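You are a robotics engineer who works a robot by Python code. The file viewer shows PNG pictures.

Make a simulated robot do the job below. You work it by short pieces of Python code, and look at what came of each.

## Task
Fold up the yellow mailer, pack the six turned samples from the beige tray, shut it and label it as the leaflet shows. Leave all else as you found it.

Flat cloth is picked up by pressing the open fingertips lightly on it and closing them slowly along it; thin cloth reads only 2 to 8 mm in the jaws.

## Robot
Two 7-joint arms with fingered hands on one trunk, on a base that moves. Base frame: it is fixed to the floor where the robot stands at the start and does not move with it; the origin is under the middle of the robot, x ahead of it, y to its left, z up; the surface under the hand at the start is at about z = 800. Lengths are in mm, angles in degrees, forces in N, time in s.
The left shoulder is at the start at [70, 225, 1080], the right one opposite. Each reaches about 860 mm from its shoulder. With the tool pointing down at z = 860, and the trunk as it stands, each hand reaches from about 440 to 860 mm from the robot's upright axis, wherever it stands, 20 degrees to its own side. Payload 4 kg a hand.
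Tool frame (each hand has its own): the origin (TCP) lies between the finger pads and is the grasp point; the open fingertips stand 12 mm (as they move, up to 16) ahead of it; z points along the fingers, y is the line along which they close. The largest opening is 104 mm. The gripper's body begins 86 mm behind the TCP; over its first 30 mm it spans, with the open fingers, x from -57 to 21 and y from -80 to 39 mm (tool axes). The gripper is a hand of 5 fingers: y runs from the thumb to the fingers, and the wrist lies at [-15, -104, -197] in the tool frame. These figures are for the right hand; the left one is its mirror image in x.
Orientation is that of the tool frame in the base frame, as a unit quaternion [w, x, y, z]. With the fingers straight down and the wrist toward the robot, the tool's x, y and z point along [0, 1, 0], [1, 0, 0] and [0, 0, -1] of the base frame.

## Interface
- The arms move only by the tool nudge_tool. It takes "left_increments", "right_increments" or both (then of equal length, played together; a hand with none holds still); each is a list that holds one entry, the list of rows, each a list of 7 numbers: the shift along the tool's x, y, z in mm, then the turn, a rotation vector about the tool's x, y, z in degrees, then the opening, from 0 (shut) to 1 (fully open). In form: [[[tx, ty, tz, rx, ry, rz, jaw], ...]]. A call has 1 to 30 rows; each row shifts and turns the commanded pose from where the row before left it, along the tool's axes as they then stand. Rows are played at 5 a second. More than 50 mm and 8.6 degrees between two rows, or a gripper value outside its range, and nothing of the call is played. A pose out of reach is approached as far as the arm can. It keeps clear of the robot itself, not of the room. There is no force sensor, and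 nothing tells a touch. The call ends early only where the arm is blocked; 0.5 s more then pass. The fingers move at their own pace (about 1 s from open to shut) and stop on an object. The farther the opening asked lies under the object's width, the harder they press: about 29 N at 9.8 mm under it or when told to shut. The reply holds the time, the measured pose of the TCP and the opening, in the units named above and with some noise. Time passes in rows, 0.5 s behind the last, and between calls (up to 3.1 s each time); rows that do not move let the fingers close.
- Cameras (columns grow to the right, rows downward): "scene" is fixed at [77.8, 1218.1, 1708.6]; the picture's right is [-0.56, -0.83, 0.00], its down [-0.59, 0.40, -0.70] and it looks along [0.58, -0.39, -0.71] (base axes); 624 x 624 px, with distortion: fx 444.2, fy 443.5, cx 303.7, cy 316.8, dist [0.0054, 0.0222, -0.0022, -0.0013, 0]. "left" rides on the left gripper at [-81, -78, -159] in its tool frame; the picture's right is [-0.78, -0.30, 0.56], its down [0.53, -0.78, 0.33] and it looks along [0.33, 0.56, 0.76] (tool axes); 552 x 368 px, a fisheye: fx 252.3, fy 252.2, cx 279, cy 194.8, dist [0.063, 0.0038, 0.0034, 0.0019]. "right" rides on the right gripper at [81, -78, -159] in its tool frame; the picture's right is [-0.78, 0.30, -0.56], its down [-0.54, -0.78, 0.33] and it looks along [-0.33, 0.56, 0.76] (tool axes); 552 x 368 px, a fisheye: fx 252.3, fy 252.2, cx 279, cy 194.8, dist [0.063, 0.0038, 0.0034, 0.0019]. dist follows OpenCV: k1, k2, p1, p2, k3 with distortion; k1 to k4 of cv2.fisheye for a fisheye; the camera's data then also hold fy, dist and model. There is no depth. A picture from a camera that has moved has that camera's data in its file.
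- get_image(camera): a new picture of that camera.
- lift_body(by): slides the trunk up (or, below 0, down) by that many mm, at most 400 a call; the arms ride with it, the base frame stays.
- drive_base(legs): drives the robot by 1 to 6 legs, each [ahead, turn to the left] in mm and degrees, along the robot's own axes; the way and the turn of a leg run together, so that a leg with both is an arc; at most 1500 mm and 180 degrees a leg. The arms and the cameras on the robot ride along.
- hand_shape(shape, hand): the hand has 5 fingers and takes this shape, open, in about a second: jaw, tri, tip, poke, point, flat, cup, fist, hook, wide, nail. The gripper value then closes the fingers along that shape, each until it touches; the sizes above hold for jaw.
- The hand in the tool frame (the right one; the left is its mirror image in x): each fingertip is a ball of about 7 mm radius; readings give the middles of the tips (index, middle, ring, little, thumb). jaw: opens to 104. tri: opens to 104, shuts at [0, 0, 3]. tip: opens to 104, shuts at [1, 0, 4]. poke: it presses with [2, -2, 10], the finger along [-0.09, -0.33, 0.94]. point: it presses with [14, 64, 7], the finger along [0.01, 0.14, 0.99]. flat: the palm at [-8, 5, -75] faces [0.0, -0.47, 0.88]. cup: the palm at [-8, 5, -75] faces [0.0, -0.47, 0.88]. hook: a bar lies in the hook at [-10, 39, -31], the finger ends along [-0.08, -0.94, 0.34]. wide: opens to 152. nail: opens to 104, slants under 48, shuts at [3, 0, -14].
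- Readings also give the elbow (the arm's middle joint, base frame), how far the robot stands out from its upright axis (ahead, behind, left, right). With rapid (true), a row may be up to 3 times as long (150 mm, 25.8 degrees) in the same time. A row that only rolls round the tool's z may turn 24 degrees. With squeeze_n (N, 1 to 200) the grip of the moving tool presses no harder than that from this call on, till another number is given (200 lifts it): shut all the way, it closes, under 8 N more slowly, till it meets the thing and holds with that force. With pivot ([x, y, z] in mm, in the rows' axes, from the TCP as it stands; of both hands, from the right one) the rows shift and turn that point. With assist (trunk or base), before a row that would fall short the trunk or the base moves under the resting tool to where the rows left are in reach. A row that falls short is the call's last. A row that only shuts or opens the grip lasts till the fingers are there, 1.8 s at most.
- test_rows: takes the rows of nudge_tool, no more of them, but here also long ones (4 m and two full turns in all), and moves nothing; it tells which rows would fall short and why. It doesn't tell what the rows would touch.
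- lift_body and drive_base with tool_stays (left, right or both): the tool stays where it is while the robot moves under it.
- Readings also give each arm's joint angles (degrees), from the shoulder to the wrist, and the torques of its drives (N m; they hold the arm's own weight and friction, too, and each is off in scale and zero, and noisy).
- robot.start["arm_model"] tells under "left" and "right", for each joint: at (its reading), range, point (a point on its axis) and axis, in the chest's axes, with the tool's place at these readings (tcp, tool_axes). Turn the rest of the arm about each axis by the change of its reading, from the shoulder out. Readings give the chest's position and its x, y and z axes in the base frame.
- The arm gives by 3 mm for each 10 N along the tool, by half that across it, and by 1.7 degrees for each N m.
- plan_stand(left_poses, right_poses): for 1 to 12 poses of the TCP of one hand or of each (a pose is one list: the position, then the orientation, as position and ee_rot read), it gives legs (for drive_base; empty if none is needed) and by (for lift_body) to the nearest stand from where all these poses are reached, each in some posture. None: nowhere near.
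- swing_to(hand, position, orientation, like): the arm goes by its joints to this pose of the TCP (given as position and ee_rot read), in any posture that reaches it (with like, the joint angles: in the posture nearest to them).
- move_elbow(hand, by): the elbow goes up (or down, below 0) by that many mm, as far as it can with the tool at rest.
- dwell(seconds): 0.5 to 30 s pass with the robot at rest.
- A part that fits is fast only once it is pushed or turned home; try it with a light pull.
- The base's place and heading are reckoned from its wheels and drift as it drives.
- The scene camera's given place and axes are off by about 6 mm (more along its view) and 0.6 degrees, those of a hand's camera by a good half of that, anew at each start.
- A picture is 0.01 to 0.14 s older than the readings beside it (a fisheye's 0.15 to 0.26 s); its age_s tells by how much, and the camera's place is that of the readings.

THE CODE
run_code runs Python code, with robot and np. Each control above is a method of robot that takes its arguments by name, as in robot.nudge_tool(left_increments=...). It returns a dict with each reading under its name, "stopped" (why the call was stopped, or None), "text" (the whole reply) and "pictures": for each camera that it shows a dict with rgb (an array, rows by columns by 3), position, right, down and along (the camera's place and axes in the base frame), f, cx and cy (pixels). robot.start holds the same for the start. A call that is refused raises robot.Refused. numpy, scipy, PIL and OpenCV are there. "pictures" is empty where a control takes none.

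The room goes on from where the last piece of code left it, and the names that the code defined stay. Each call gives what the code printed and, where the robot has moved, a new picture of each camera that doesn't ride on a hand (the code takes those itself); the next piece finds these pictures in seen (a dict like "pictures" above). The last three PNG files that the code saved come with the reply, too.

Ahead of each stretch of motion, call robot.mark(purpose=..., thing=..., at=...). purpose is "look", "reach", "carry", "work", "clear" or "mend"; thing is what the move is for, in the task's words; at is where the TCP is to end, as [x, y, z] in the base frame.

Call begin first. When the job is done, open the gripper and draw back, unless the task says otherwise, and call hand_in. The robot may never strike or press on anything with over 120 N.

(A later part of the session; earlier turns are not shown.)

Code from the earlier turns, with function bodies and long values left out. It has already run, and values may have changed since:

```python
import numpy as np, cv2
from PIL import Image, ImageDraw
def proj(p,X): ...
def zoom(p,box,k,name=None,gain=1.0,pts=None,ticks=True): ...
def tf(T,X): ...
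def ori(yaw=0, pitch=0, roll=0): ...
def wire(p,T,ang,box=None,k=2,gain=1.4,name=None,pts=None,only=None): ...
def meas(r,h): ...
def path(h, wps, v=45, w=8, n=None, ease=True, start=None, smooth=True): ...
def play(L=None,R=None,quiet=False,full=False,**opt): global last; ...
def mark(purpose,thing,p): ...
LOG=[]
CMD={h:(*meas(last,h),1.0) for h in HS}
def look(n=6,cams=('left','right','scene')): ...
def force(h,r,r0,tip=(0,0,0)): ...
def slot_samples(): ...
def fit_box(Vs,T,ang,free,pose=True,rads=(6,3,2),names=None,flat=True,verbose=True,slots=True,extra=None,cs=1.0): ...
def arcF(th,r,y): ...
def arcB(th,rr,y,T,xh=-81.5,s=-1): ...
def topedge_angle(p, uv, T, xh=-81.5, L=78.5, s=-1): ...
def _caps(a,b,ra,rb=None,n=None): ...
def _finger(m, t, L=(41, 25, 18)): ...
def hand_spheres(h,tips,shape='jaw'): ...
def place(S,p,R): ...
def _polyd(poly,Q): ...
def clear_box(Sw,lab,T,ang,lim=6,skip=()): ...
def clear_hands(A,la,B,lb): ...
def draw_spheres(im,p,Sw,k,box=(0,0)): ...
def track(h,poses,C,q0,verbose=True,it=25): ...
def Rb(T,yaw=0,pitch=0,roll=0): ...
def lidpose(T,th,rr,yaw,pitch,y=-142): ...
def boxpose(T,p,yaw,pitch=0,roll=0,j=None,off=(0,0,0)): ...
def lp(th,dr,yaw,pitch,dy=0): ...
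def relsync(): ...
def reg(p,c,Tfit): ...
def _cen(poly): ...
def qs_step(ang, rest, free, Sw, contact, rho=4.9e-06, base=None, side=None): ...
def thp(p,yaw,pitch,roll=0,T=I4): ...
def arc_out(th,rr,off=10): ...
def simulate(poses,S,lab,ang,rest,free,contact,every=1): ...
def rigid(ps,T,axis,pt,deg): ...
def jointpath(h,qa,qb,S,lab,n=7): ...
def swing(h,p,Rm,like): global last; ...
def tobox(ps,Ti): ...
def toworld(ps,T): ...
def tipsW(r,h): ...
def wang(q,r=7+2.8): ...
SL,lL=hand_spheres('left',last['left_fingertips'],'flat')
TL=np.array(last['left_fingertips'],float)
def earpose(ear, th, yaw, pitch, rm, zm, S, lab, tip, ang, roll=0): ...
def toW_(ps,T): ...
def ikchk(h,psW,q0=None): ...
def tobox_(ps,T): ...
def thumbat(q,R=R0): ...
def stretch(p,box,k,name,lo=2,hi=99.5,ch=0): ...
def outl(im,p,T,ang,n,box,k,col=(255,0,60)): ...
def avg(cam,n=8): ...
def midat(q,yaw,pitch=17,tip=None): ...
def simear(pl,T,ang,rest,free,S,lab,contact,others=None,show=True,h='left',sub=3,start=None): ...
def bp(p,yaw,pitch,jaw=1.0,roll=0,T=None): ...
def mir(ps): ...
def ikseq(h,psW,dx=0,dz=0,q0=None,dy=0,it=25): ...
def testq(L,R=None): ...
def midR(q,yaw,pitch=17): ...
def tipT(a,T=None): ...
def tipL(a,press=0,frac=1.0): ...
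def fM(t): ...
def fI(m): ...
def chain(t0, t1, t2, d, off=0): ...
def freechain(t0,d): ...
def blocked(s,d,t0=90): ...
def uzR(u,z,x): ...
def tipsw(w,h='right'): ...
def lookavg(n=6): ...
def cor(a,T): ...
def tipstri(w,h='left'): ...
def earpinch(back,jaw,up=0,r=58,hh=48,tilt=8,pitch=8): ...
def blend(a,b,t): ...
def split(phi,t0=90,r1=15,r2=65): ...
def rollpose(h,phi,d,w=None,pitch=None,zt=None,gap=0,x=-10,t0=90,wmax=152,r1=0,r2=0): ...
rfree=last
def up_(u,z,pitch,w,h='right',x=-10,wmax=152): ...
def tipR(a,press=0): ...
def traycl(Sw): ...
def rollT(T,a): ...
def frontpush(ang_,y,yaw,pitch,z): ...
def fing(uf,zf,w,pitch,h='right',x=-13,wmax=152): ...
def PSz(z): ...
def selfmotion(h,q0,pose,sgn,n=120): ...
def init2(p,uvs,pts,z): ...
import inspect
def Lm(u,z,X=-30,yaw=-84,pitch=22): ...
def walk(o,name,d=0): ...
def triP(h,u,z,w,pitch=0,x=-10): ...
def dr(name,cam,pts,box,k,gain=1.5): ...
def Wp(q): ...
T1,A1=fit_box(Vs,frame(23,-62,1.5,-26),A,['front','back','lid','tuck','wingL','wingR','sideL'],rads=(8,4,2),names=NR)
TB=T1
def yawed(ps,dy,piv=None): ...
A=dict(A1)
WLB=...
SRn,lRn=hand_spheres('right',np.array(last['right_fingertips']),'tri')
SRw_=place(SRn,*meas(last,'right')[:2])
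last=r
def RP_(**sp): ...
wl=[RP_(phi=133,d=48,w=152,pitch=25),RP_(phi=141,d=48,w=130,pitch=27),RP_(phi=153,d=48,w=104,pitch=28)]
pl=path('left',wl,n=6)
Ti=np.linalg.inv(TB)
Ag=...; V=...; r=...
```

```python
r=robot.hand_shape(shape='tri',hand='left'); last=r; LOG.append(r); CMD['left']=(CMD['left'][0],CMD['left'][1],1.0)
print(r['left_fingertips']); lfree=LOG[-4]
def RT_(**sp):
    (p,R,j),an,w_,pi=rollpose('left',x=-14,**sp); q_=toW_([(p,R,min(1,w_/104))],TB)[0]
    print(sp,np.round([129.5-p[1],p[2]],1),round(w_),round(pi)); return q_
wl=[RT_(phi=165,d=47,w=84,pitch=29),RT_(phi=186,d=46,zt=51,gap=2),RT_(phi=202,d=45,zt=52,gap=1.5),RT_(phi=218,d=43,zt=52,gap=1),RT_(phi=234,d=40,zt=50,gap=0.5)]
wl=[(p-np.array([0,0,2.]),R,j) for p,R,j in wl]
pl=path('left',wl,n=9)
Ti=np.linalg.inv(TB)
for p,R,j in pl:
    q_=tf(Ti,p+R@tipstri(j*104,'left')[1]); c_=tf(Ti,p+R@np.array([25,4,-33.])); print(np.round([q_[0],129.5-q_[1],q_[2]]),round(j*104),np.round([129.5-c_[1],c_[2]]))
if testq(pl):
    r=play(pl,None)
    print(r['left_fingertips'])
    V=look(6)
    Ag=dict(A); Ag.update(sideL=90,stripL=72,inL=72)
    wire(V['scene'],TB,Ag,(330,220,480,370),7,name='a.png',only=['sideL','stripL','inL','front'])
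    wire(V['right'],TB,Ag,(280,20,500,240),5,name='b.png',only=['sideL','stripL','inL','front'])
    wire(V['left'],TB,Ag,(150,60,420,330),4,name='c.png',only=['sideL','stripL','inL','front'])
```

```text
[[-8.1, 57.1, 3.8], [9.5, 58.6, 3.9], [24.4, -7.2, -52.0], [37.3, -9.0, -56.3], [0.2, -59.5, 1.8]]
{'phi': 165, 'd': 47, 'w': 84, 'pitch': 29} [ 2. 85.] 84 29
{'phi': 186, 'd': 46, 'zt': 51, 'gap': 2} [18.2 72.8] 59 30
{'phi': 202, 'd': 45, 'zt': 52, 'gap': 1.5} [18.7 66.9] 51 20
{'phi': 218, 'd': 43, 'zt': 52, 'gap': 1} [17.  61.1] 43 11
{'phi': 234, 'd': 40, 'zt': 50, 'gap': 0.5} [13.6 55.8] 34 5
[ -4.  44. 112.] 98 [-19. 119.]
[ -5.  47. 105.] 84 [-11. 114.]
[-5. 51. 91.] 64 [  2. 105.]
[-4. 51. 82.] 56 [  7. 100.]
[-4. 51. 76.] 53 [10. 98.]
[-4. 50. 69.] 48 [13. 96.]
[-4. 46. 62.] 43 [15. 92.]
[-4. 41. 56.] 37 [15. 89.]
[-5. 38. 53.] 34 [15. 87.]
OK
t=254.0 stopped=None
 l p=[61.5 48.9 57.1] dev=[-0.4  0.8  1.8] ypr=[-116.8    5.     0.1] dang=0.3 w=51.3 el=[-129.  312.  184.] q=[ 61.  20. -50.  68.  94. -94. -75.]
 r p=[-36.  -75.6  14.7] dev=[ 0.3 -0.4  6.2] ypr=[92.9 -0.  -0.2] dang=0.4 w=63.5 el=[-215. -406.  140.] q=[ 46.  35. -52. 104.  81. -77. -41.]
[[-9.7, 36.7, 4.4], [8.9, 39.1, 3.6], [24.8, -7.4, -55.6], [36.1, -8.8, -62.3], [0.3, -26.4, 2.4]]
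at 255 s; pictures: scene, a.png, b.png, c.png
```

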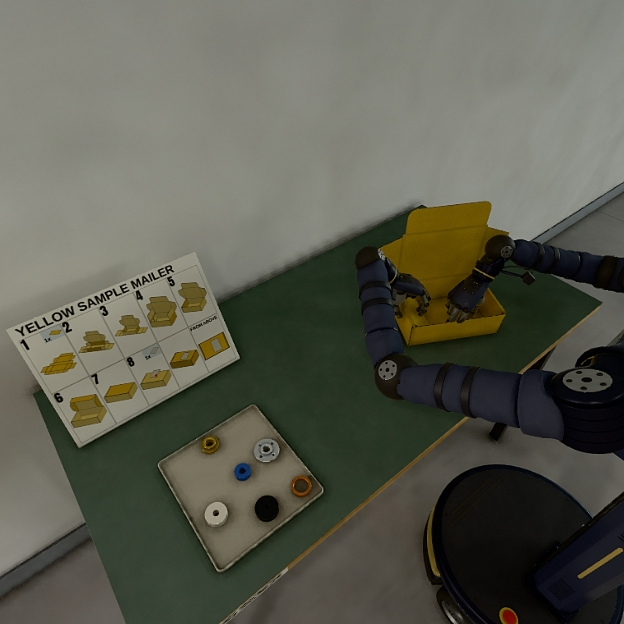

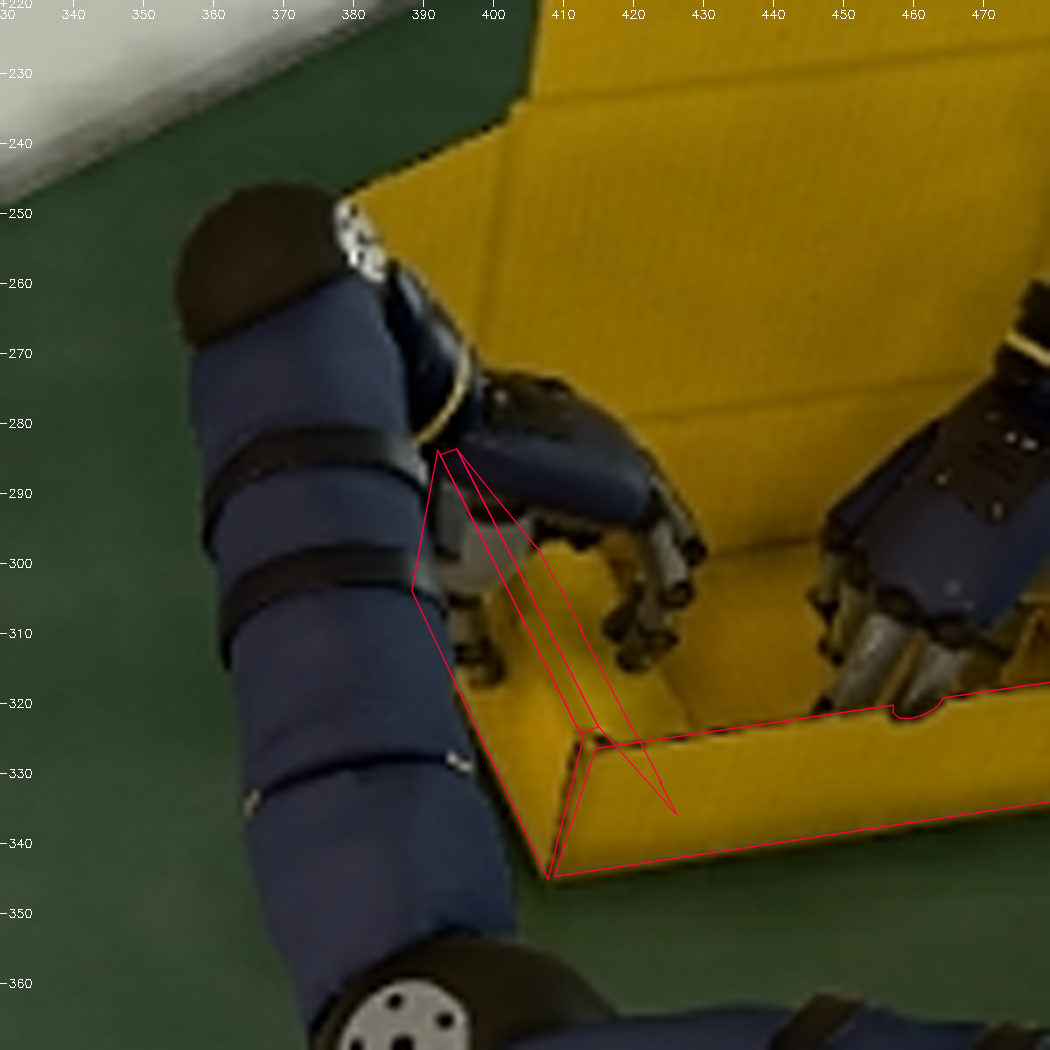

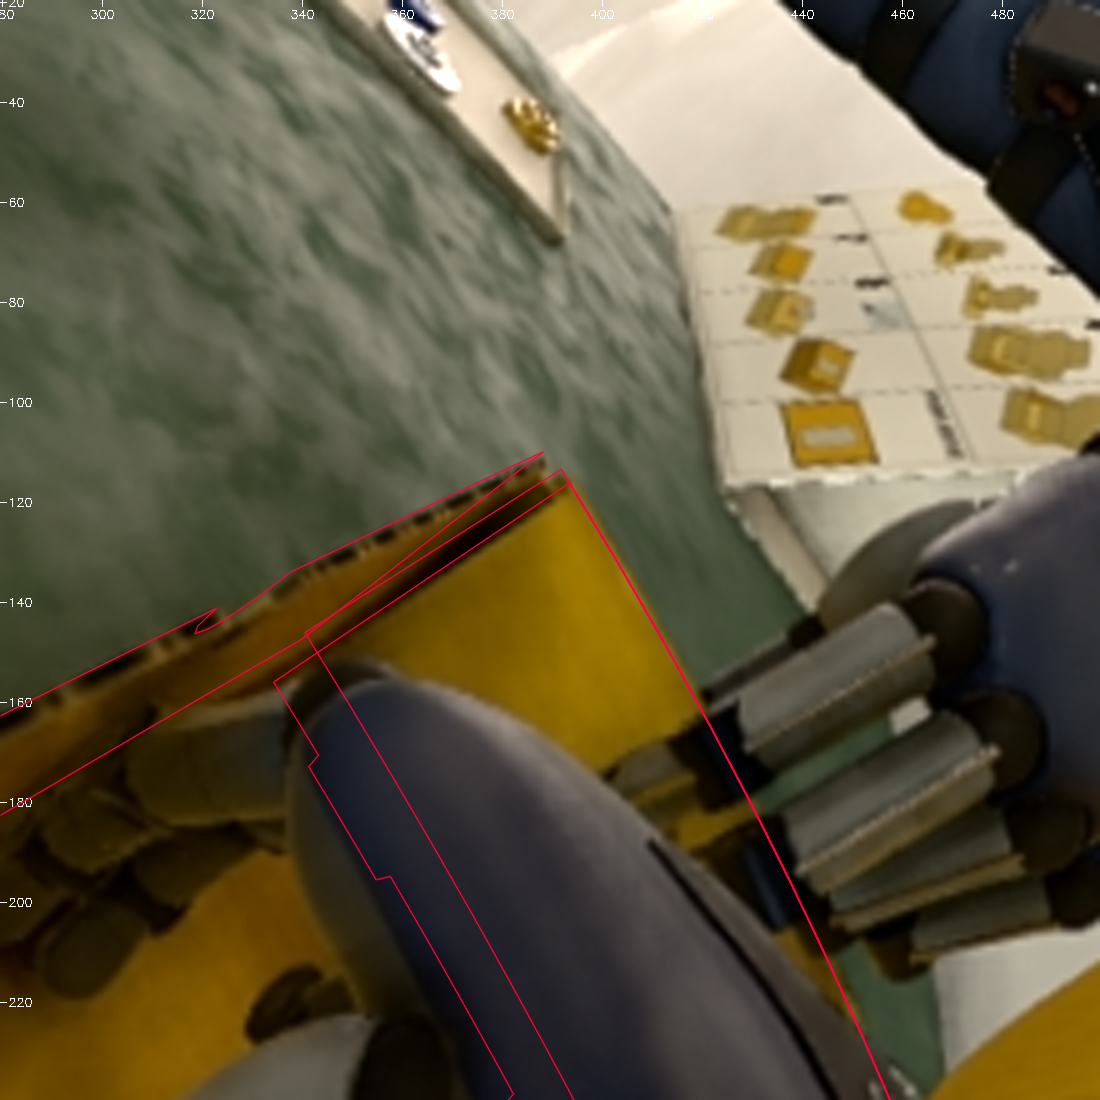

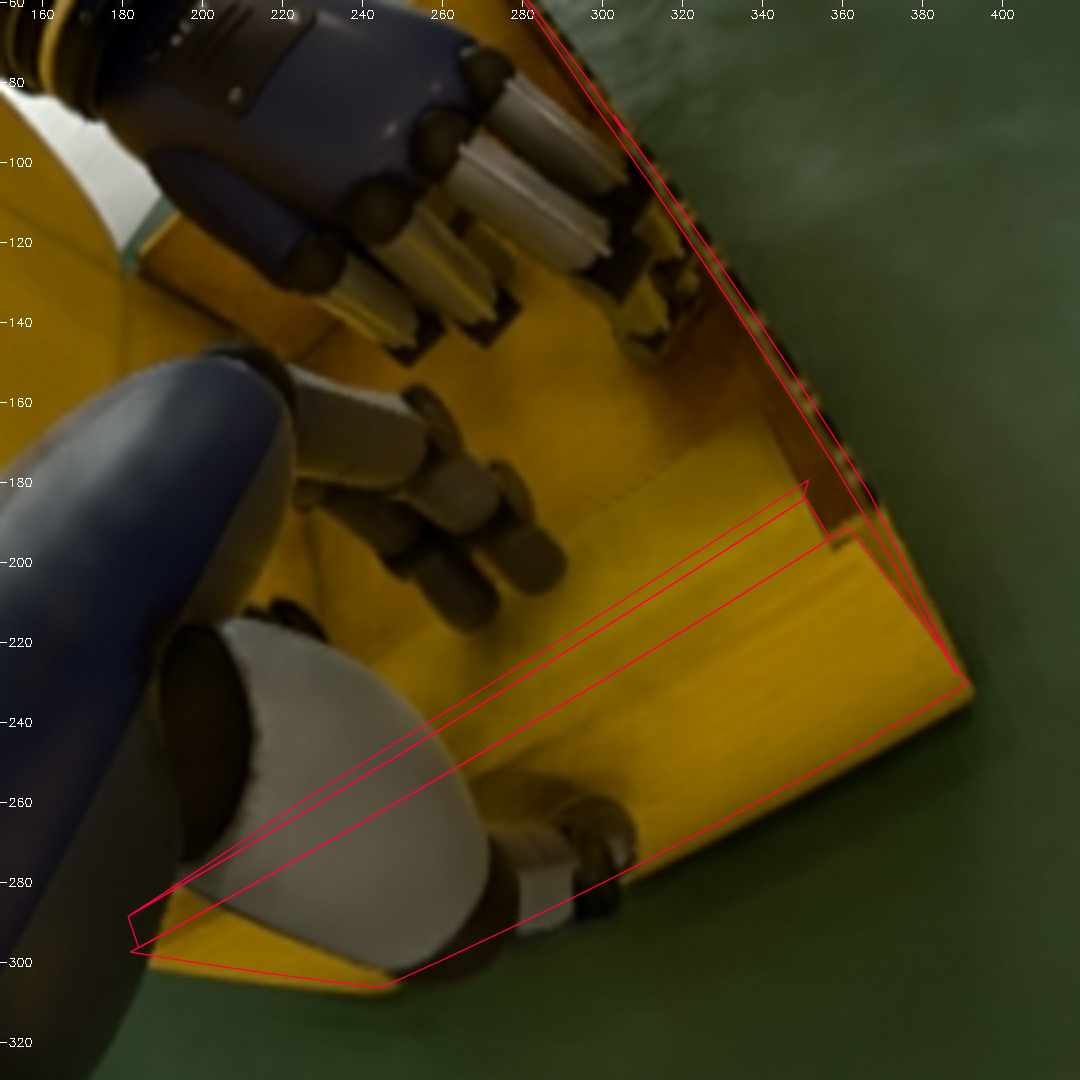

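```python
V=look(8)
tw_=tipsW(last,'left')
print(np.round(proj(V['left'],np.array(tw_)),1))
Ag=dict(A); Ag.update(sideL=89,stripL=60,inL=66)
wire(V['left'],TB,Ag,(255,140,400,290),7,name='a.png',only=['sideL','stripL','inL','front','efL'],gain=1.7)
zoom(V['left'],(325,150,395,220),14,'b.png',gain=2.0)
print(last['left_joint torques'],LOG[-3]['left_joint torques'])
T1,A1=fit_box([V['scene'],V['left'],V['right']],TB,Ag,['front','back','lid','tuck','wingL','wingR','sideL'],rads=(4,2),names=['base','front','back','lid','tuck','wingL','wingR','sideL'])
```

```text
[[282.2 196.1]
 [263.6 205.4]
 [206.3 250.9]
 [186.7 258.8]
 [297.1 272.4]]
[17.29, 1.65, 4.57, 3.94, 0.3, 0.03, 0.04] [18.69, 0.83, 3.32, 4.67, 0.58, -0.03, 0.04]
([38.2, -69.8, 1.5], [-27.07, 0.0, 0.0]) {'front': 71.5, 'back': 99.3, 'lid': -12.3, 'wingL': 5.0, 'ebL': 90.0, 'efL': 92.0, 'wingR': 2.5, 'ebR': 92.0, 'efR': 93.0, 'sideR': 90.0, 'stripR': 90.0, 'inR': 90.0, 'sideL': 89.0, 'stripL': 60.0, 'inL': 66.0, 'tuck': 0.8} [81, 36, 26] 0.15 [[-0.0, 0.0, 0.0], [-0.9, 0.8, 0.6], [-0.9, -1.2, 0.1]]
at 255 s; pictures: a.png, b.png
```

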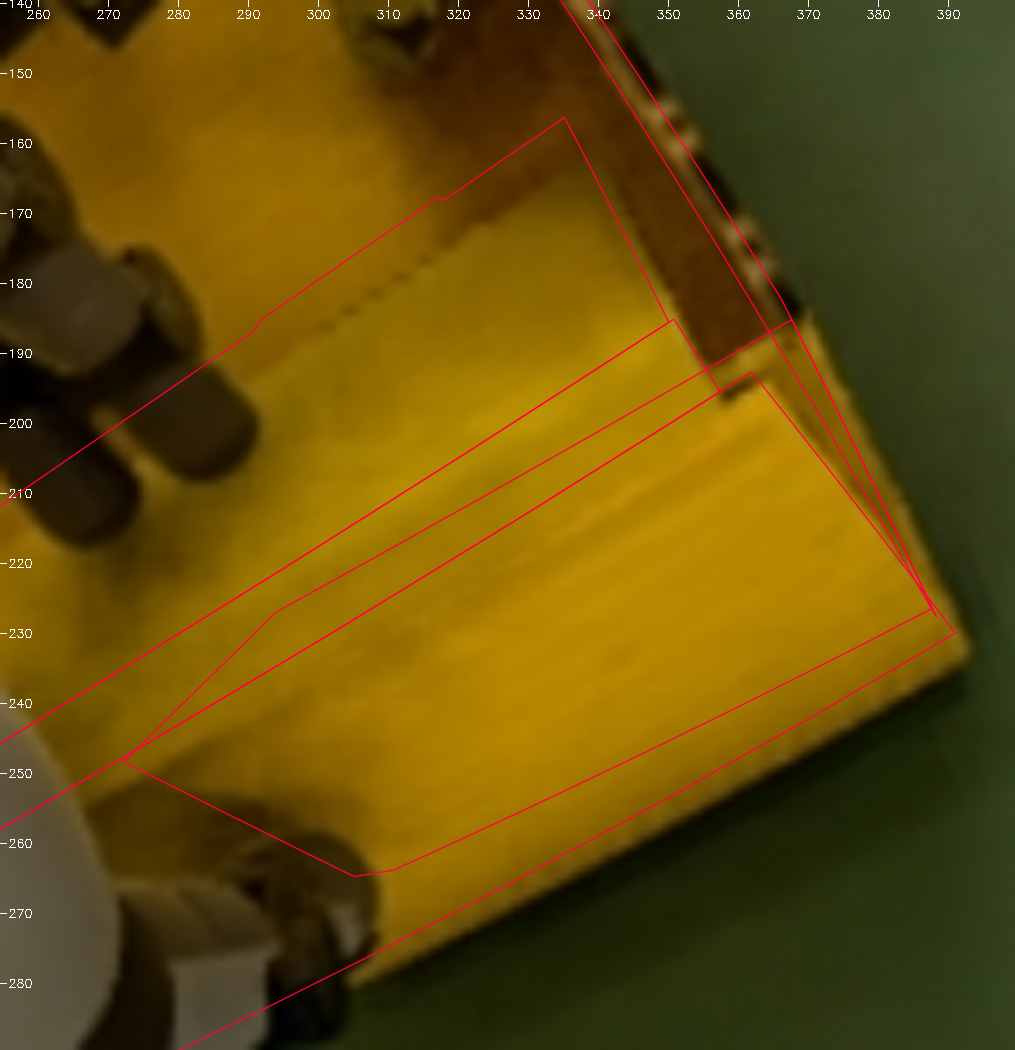

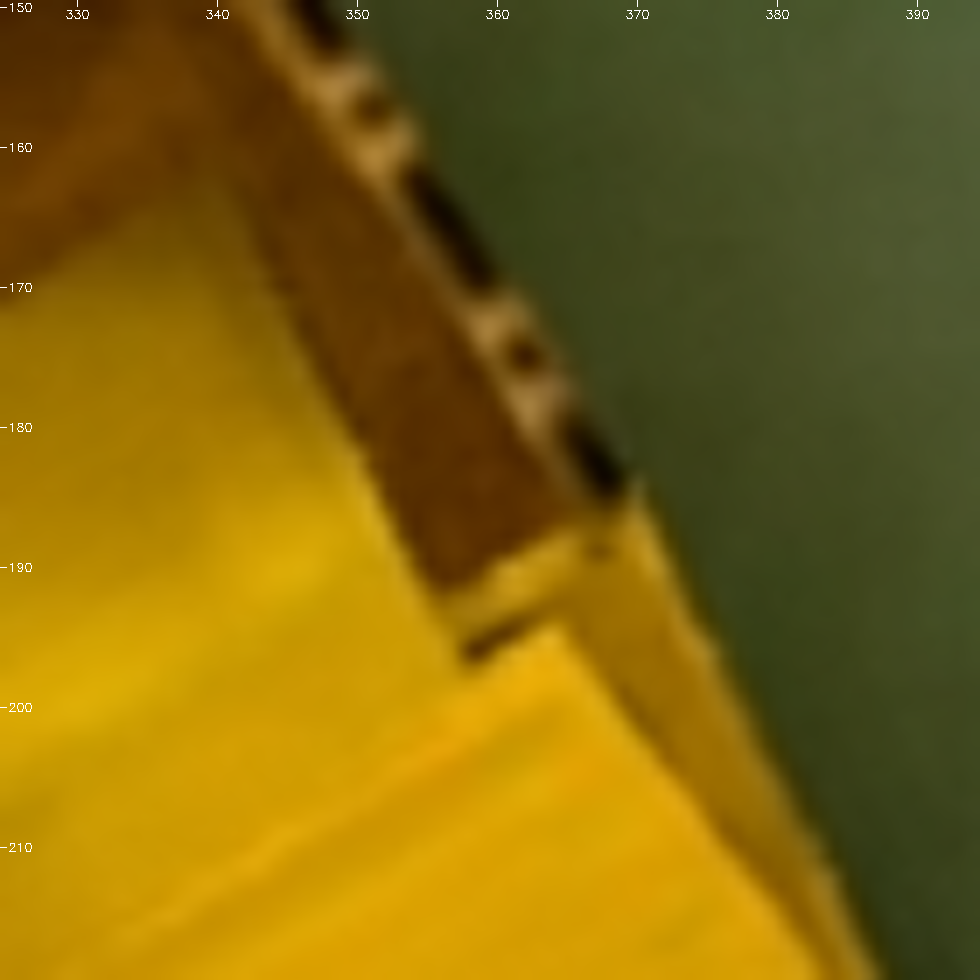

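```python
lfree=LOG[84]
for i in range(len(LOG)-8,len(LOG)): print(i,LOG[i]['left_shape'],LOG[i]['left_gripper_width'],force('left',LOG[i],lfree),force('right',LOG[i],rfree))
Tq,Aq=fit_box([V['scene'],V['left'],V['right']],TB,Ag,['front','back','lid','tuck','wingL','wingR'],pose=False,rads=(4,2),names=['base','front','back','lid','tuck','wingL','wingR'])
print(TB)
zoom(V['scene'],(385,275,445,350),13,'a.png',gain=2.0)
zoom(V['right'],(330,95,470,235),8,'b.png',gain=1.8)
zoom(V['left'],(150,100,330,320),5,'c.png',gain=2.2)
```

```text
91 flat 0.1 [ 2.5 -1.7 -2.7] [-1.8 -1.4  3.4]
92 flat 0.1 [ 2.4 -2.1 -3.1] [-3.1 -1.1  1.4]
93 flat 0.1 [ 3.1 -3.4 -3.3] [ 0.6 -5.  12.7]
94 flat 95.9 [ 2.7  5.1 -1.6] [ 0.2 -4.8 12.7]
95 wide 128.0 [ 2.5  4.2 -0. ] [ 0.4 -4.4 12.3]
96 wide 106.5 [3.6 5.3 0.6] [ 0.1 -4.4 12.2]
97 tri 101.7 [ 4.3  5.9 -0.6] [-0.1 -4.7 12.2]
98 tri 51.3 [ 0.4  0.8 -0.7] [ 0.3 -4.  11.8]
([21.7, -61.6, 1.5], [-27.0, 0.0, 0.0]) {'front': 84.4, 'back': 86.8, 'lid': -0.3, 'wingL': 5.3, 'ebL': 90.0, 'efL': 92.0, 'wingR': 2.1, 'ebR': 92.0, 'efR': 93.0, 'sideR': 90.0, 'stripR': 90.0, 'inR': 90.0, 'sideL': 89.0, 'stripL': 60.0, 'inL': 66.0, 'tuck': 1.3} [79, 36, 25] 0.16 [[0.0, -0.1, 0.0], [-0.4, 0.7, -0.2], [-1.7, -2.4, -0.3]]
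[[  0.9   0.5   0.   21.7]
 [ -0.5   0.9   0.  -61.6]
 [  0.    0.    1.    1.5]
 [  0.    0.    0.    1. ]]
at 255 s; pictures: a.png, b.png, c.png
```

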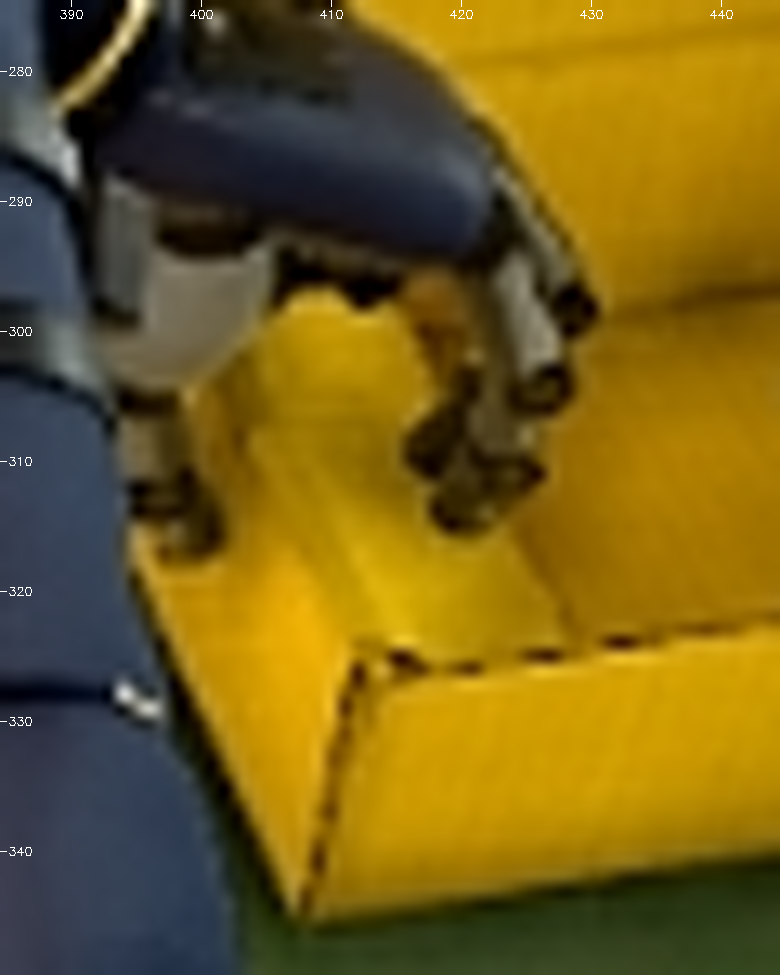

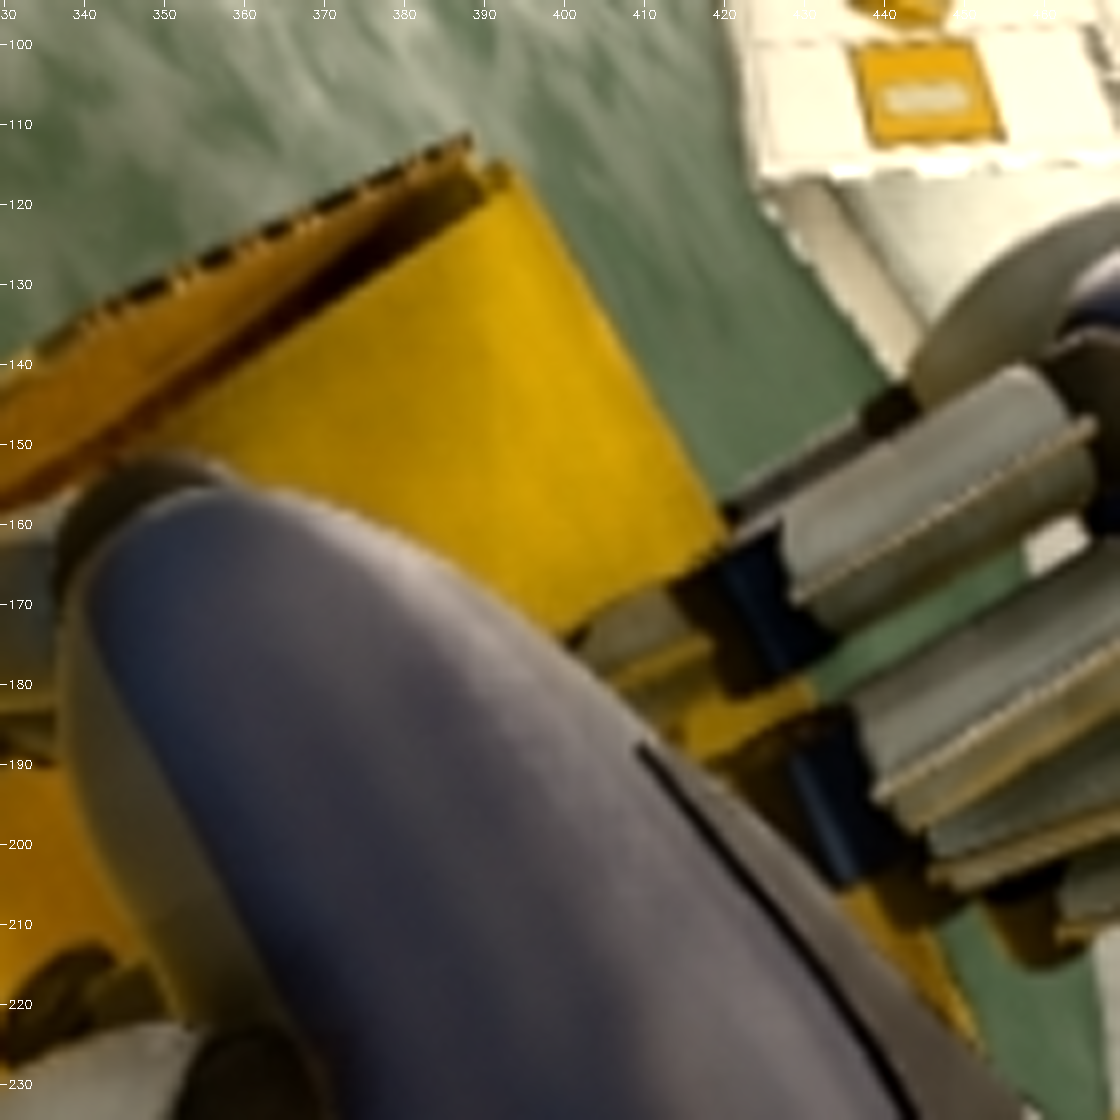

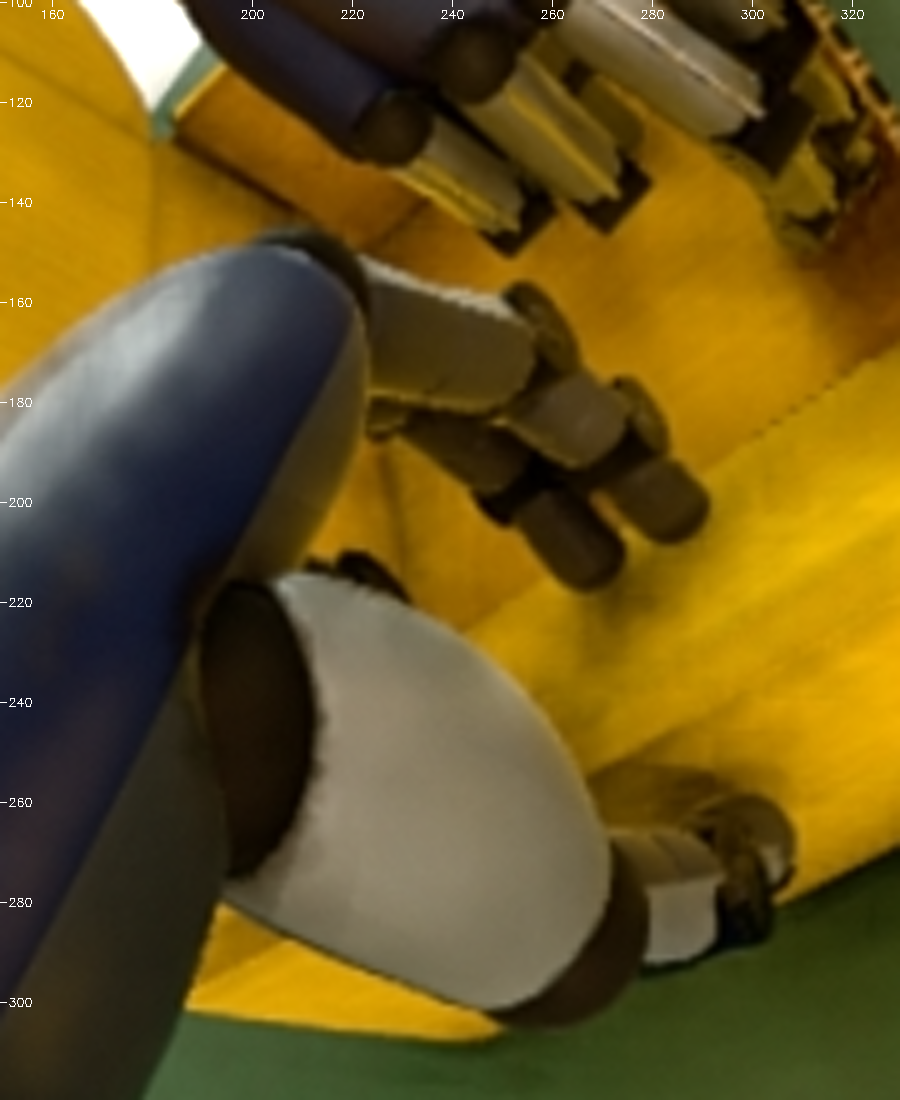

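```python
pl=[triP('left',u,z,w,pt,x=-14) for u,z,w,pt in [(12,52,24,4),(9.5,50.5,15,2.5),(6.5,49,7,1),(4.5,48.5,0,0),(3.5,48.5,0,0),(3.5,48.5,0,0)]]
p0,R0_,j0=CMD['right']
pr=path('right',[(p0+TB[:3,0]*12,ori(89,0.3),j0)],n=3); pr+= [pr[-1]]*3
if testq(pl,pr):
    mark('work','left inner wall of the yellow mailer',pl[-1][0])
    r=play(pl,pr)
    print(r['left_fingertips'],force('left',r,lfree),force('right',r,rfree))
    V=look(6)
    Ag=dict(A); Ag.update(sideL=90,stripL=80,inL=100)
    wire(V['scene'],TB,Ag,(330,220,520,370),6,name='a.png',only=['sideL','stripL','inL','front','back','lid'])
    zoom(V['right'],(300,80,470,250),6,'b.png',gain=1.8)
    wire(V['left'],TB,Ag,(150,60,420,330),4,name='c.png',only=['sideL','stripL','front'])
```

```text
OK
t=256.7 stopped=None
 l p=[66.8 58.1 52.2] dev=[0.4 1.1 2.2] ypr=[-116.6    0.1    0.2] dang=0.5 w=29.0 el=[-127.  314.  187.] q=[ 62.  20. -52.  69.  91. -94. -74.]
 r p=[-27.9 -78.3  14.6] dev=[-2.3  2.3  6.1] ypr=[89.2  0.3 -0.2] dang=0.3 w=63.0 el=[-215. -410.  139.] q=[ 46.  35. -52. 104.  80. -75. -38.]
[[-8.0, 21.6, 3.3], [8.8, 24.0, 2.5], [25.2, -6.4, -61.1], [37.1, -7.2, -66.4], [-1.1, -11.2, 1.1]] [ 0.7  2.8 -4. ] [-4.2 -1.2 10. ]
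at 257 s; pictures: scene, a.png, b.png, c.png
```

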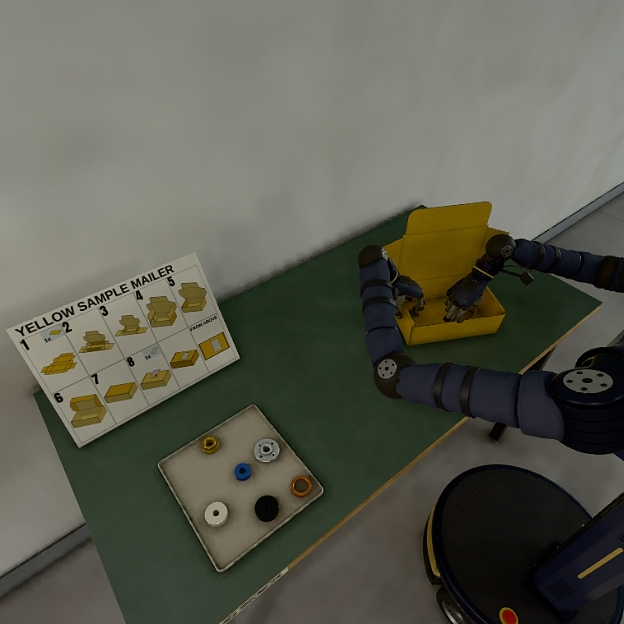

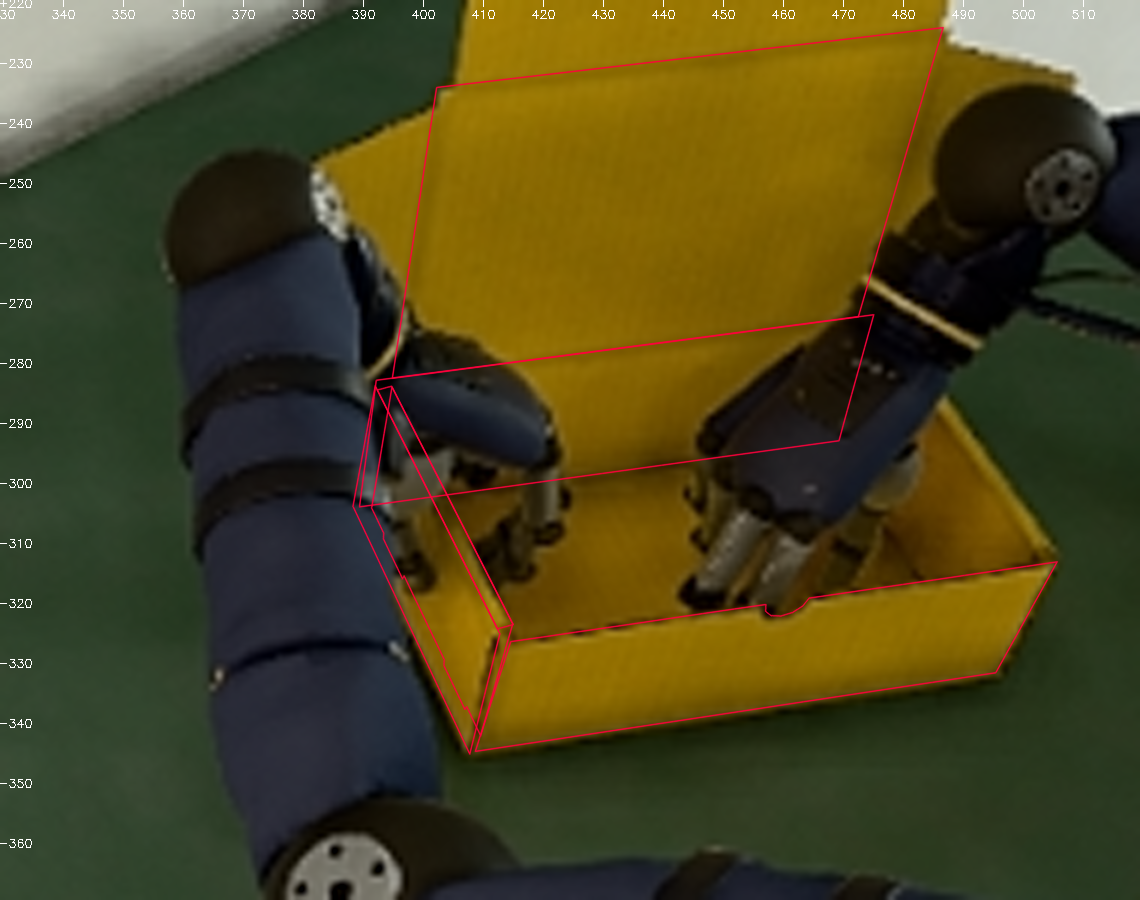

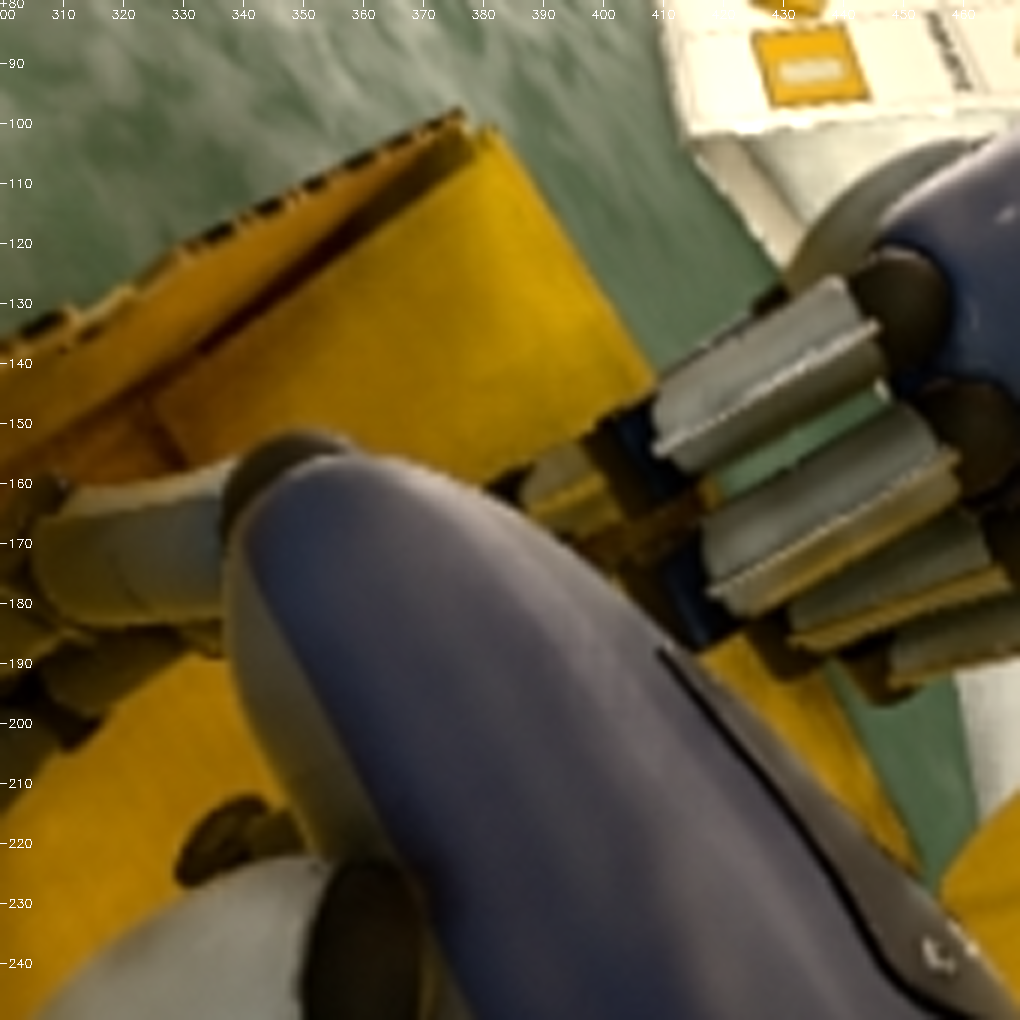

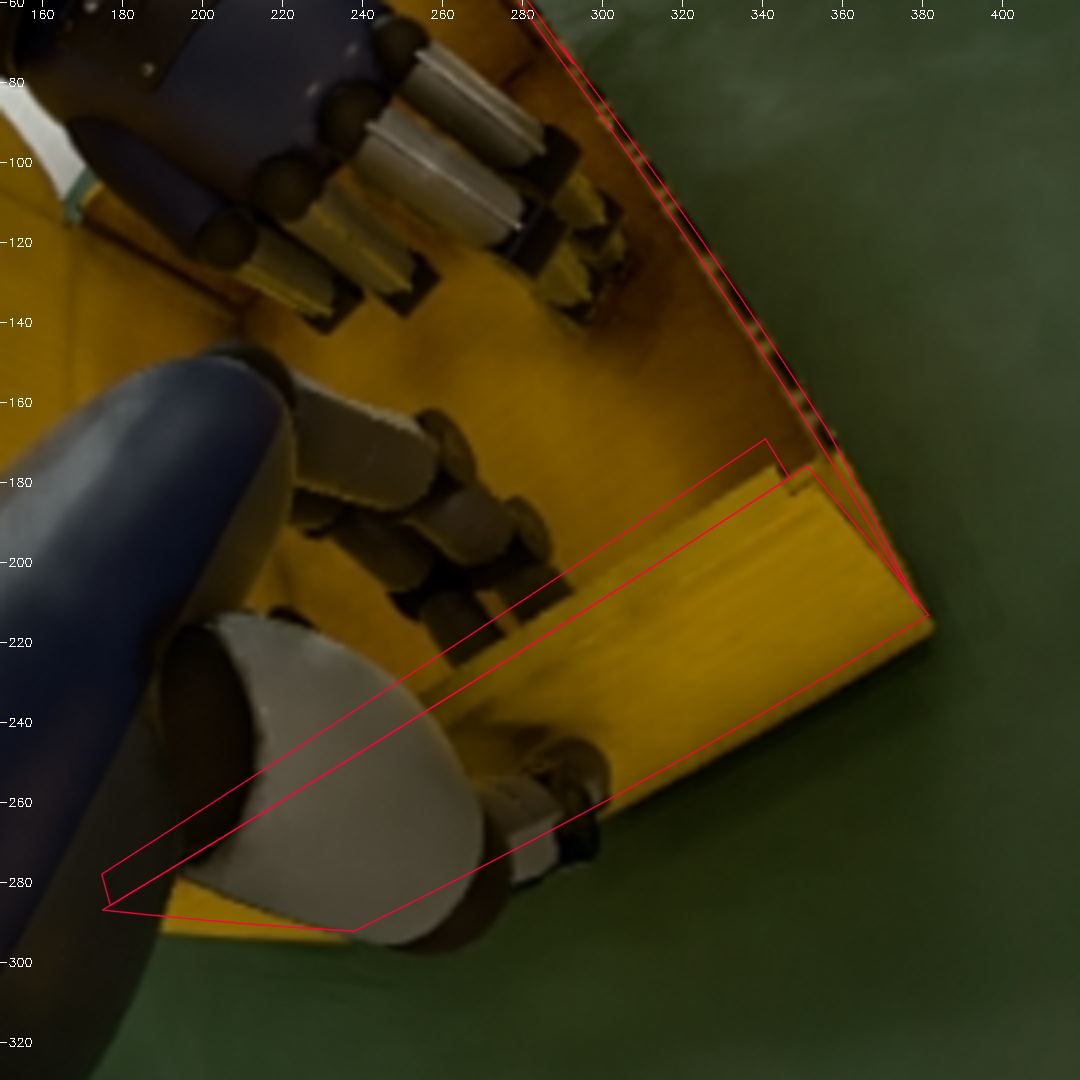

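```python
V0_=V; V=look(6)
print(V0_['left'].get('age_s'),np.abs(V['left']['rgb'].astype(float)-V0_['left']['rgb'].astype(float))[180:240,240:310].mean())
zoom(V['left'],(240,150,390,280),7,'a.png',gain=2.0)
Ag=dict(A); Ag.update(sideL=89,stripL=55,inL=106)
wire(V['right'],TB,Ag,(300,80,470,250),6,name='b.png',gain=1.8,only=['sideL','stripL','inL','front'])
wire(V['left'],TB,Ag,(320,150,390,220),14,name='c.png',gain=2,only=['sideL','stripL','inL','front'])
```

```text
0.206 1.7071560804971626
at 257 s; pictures: a.png, b.png, c.png
```

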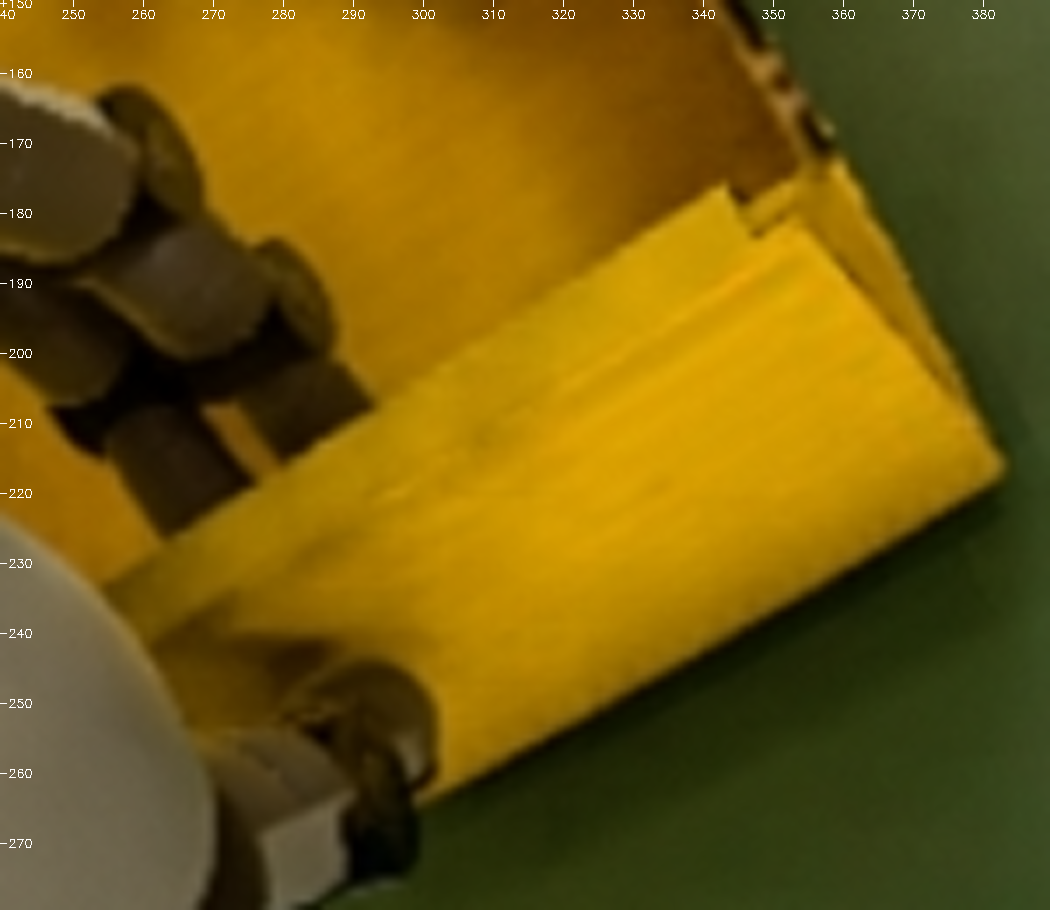

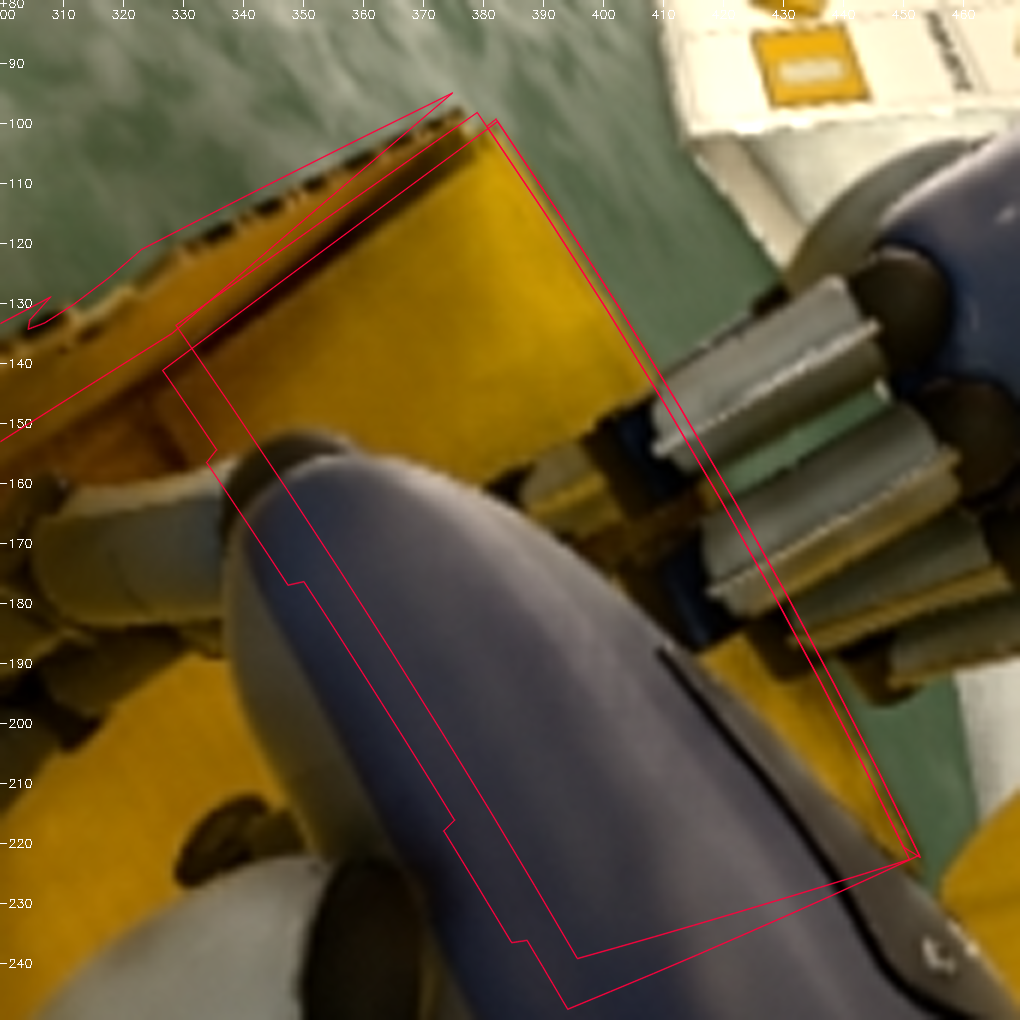

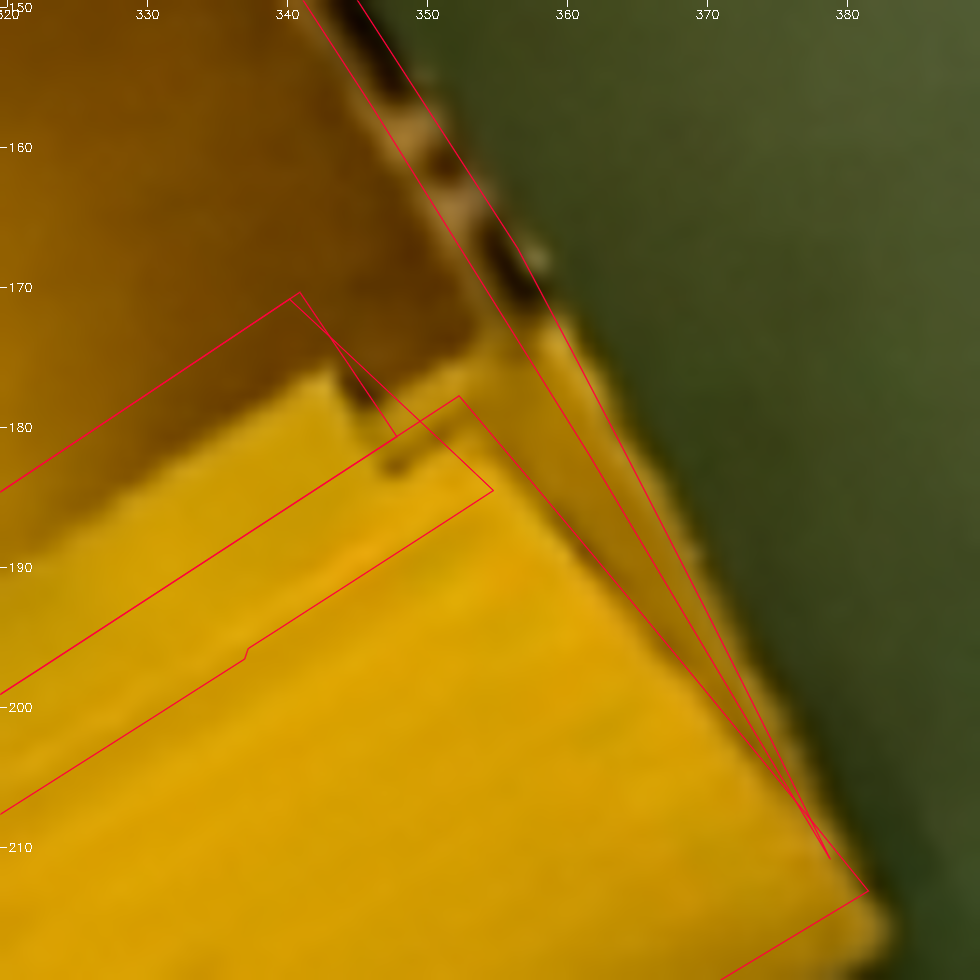

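```python
def prof(t0,t1,t2,th=1.5):
    # end profile (u,z) of the left side chain, as three thick bars
    out=[]; o=np.array([0,0.]); a=t0
    for L_,nx in ((78.5,t1),(7,t2),(76,0)):
        d=np.array([-np.cos(np.radians(a)),np.sin(np.radians(a))]); n=np.array([-d[1],d[0]])
        e=o+d*L_; out.append(np.array([o+n*th,e+n*th,e-n*th,o-n*th,o+n*th])); o=e; a+=nx
    return out
def drawprof(p,T,angs,box,k,name,side=1,gain=1.8,sh=(0,0),Xs=(-81.5,-79.5,-78)):
    im=Image.fromarray(np.clip(p['rgb'].astype(float)*gain,0,255).astype(np.uint8)).crop(box).resize(((box[2]-box[0])*k,(box[3]-box[1])*k),Image.BICUBIC); d=ImageDraw.Draw(im)
    for an,col in zip(angs,[(255,0,0),(0,0,255),(0,200,255)]):
        for bar,X in zip(prof(*an),Xs):
            P_=np.array([tf(T,np.array([X,side*(129.5-u),z])) for u,z in bar]); uv=proj(p,P_)+np.array(sh)
            d.line([((x-box[0]+.5)*k,(y-box[1]+.5)*k) for x,y in uv],fill=col)
    im.save(name)
print(tf(np.linalg.inv(TB),np.array(V['left']['position'])) if False else '')
drawprof(V['left'],TB,[(89,60,97),(89,15,142)],(325,160,375,205),20,'a.png')
drawprof(V['scene'],TB,[(89,60,97),(89,15,142)],(402,314,426,338),36,'b.png',gain=2.2)
drawprof(V['right'],TB,[(89,60,97),(89,15,142)],(360,88,400,124),24,'c.png')
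```

```text
at 257 s; pictures: a.png, b.png, c.png
```

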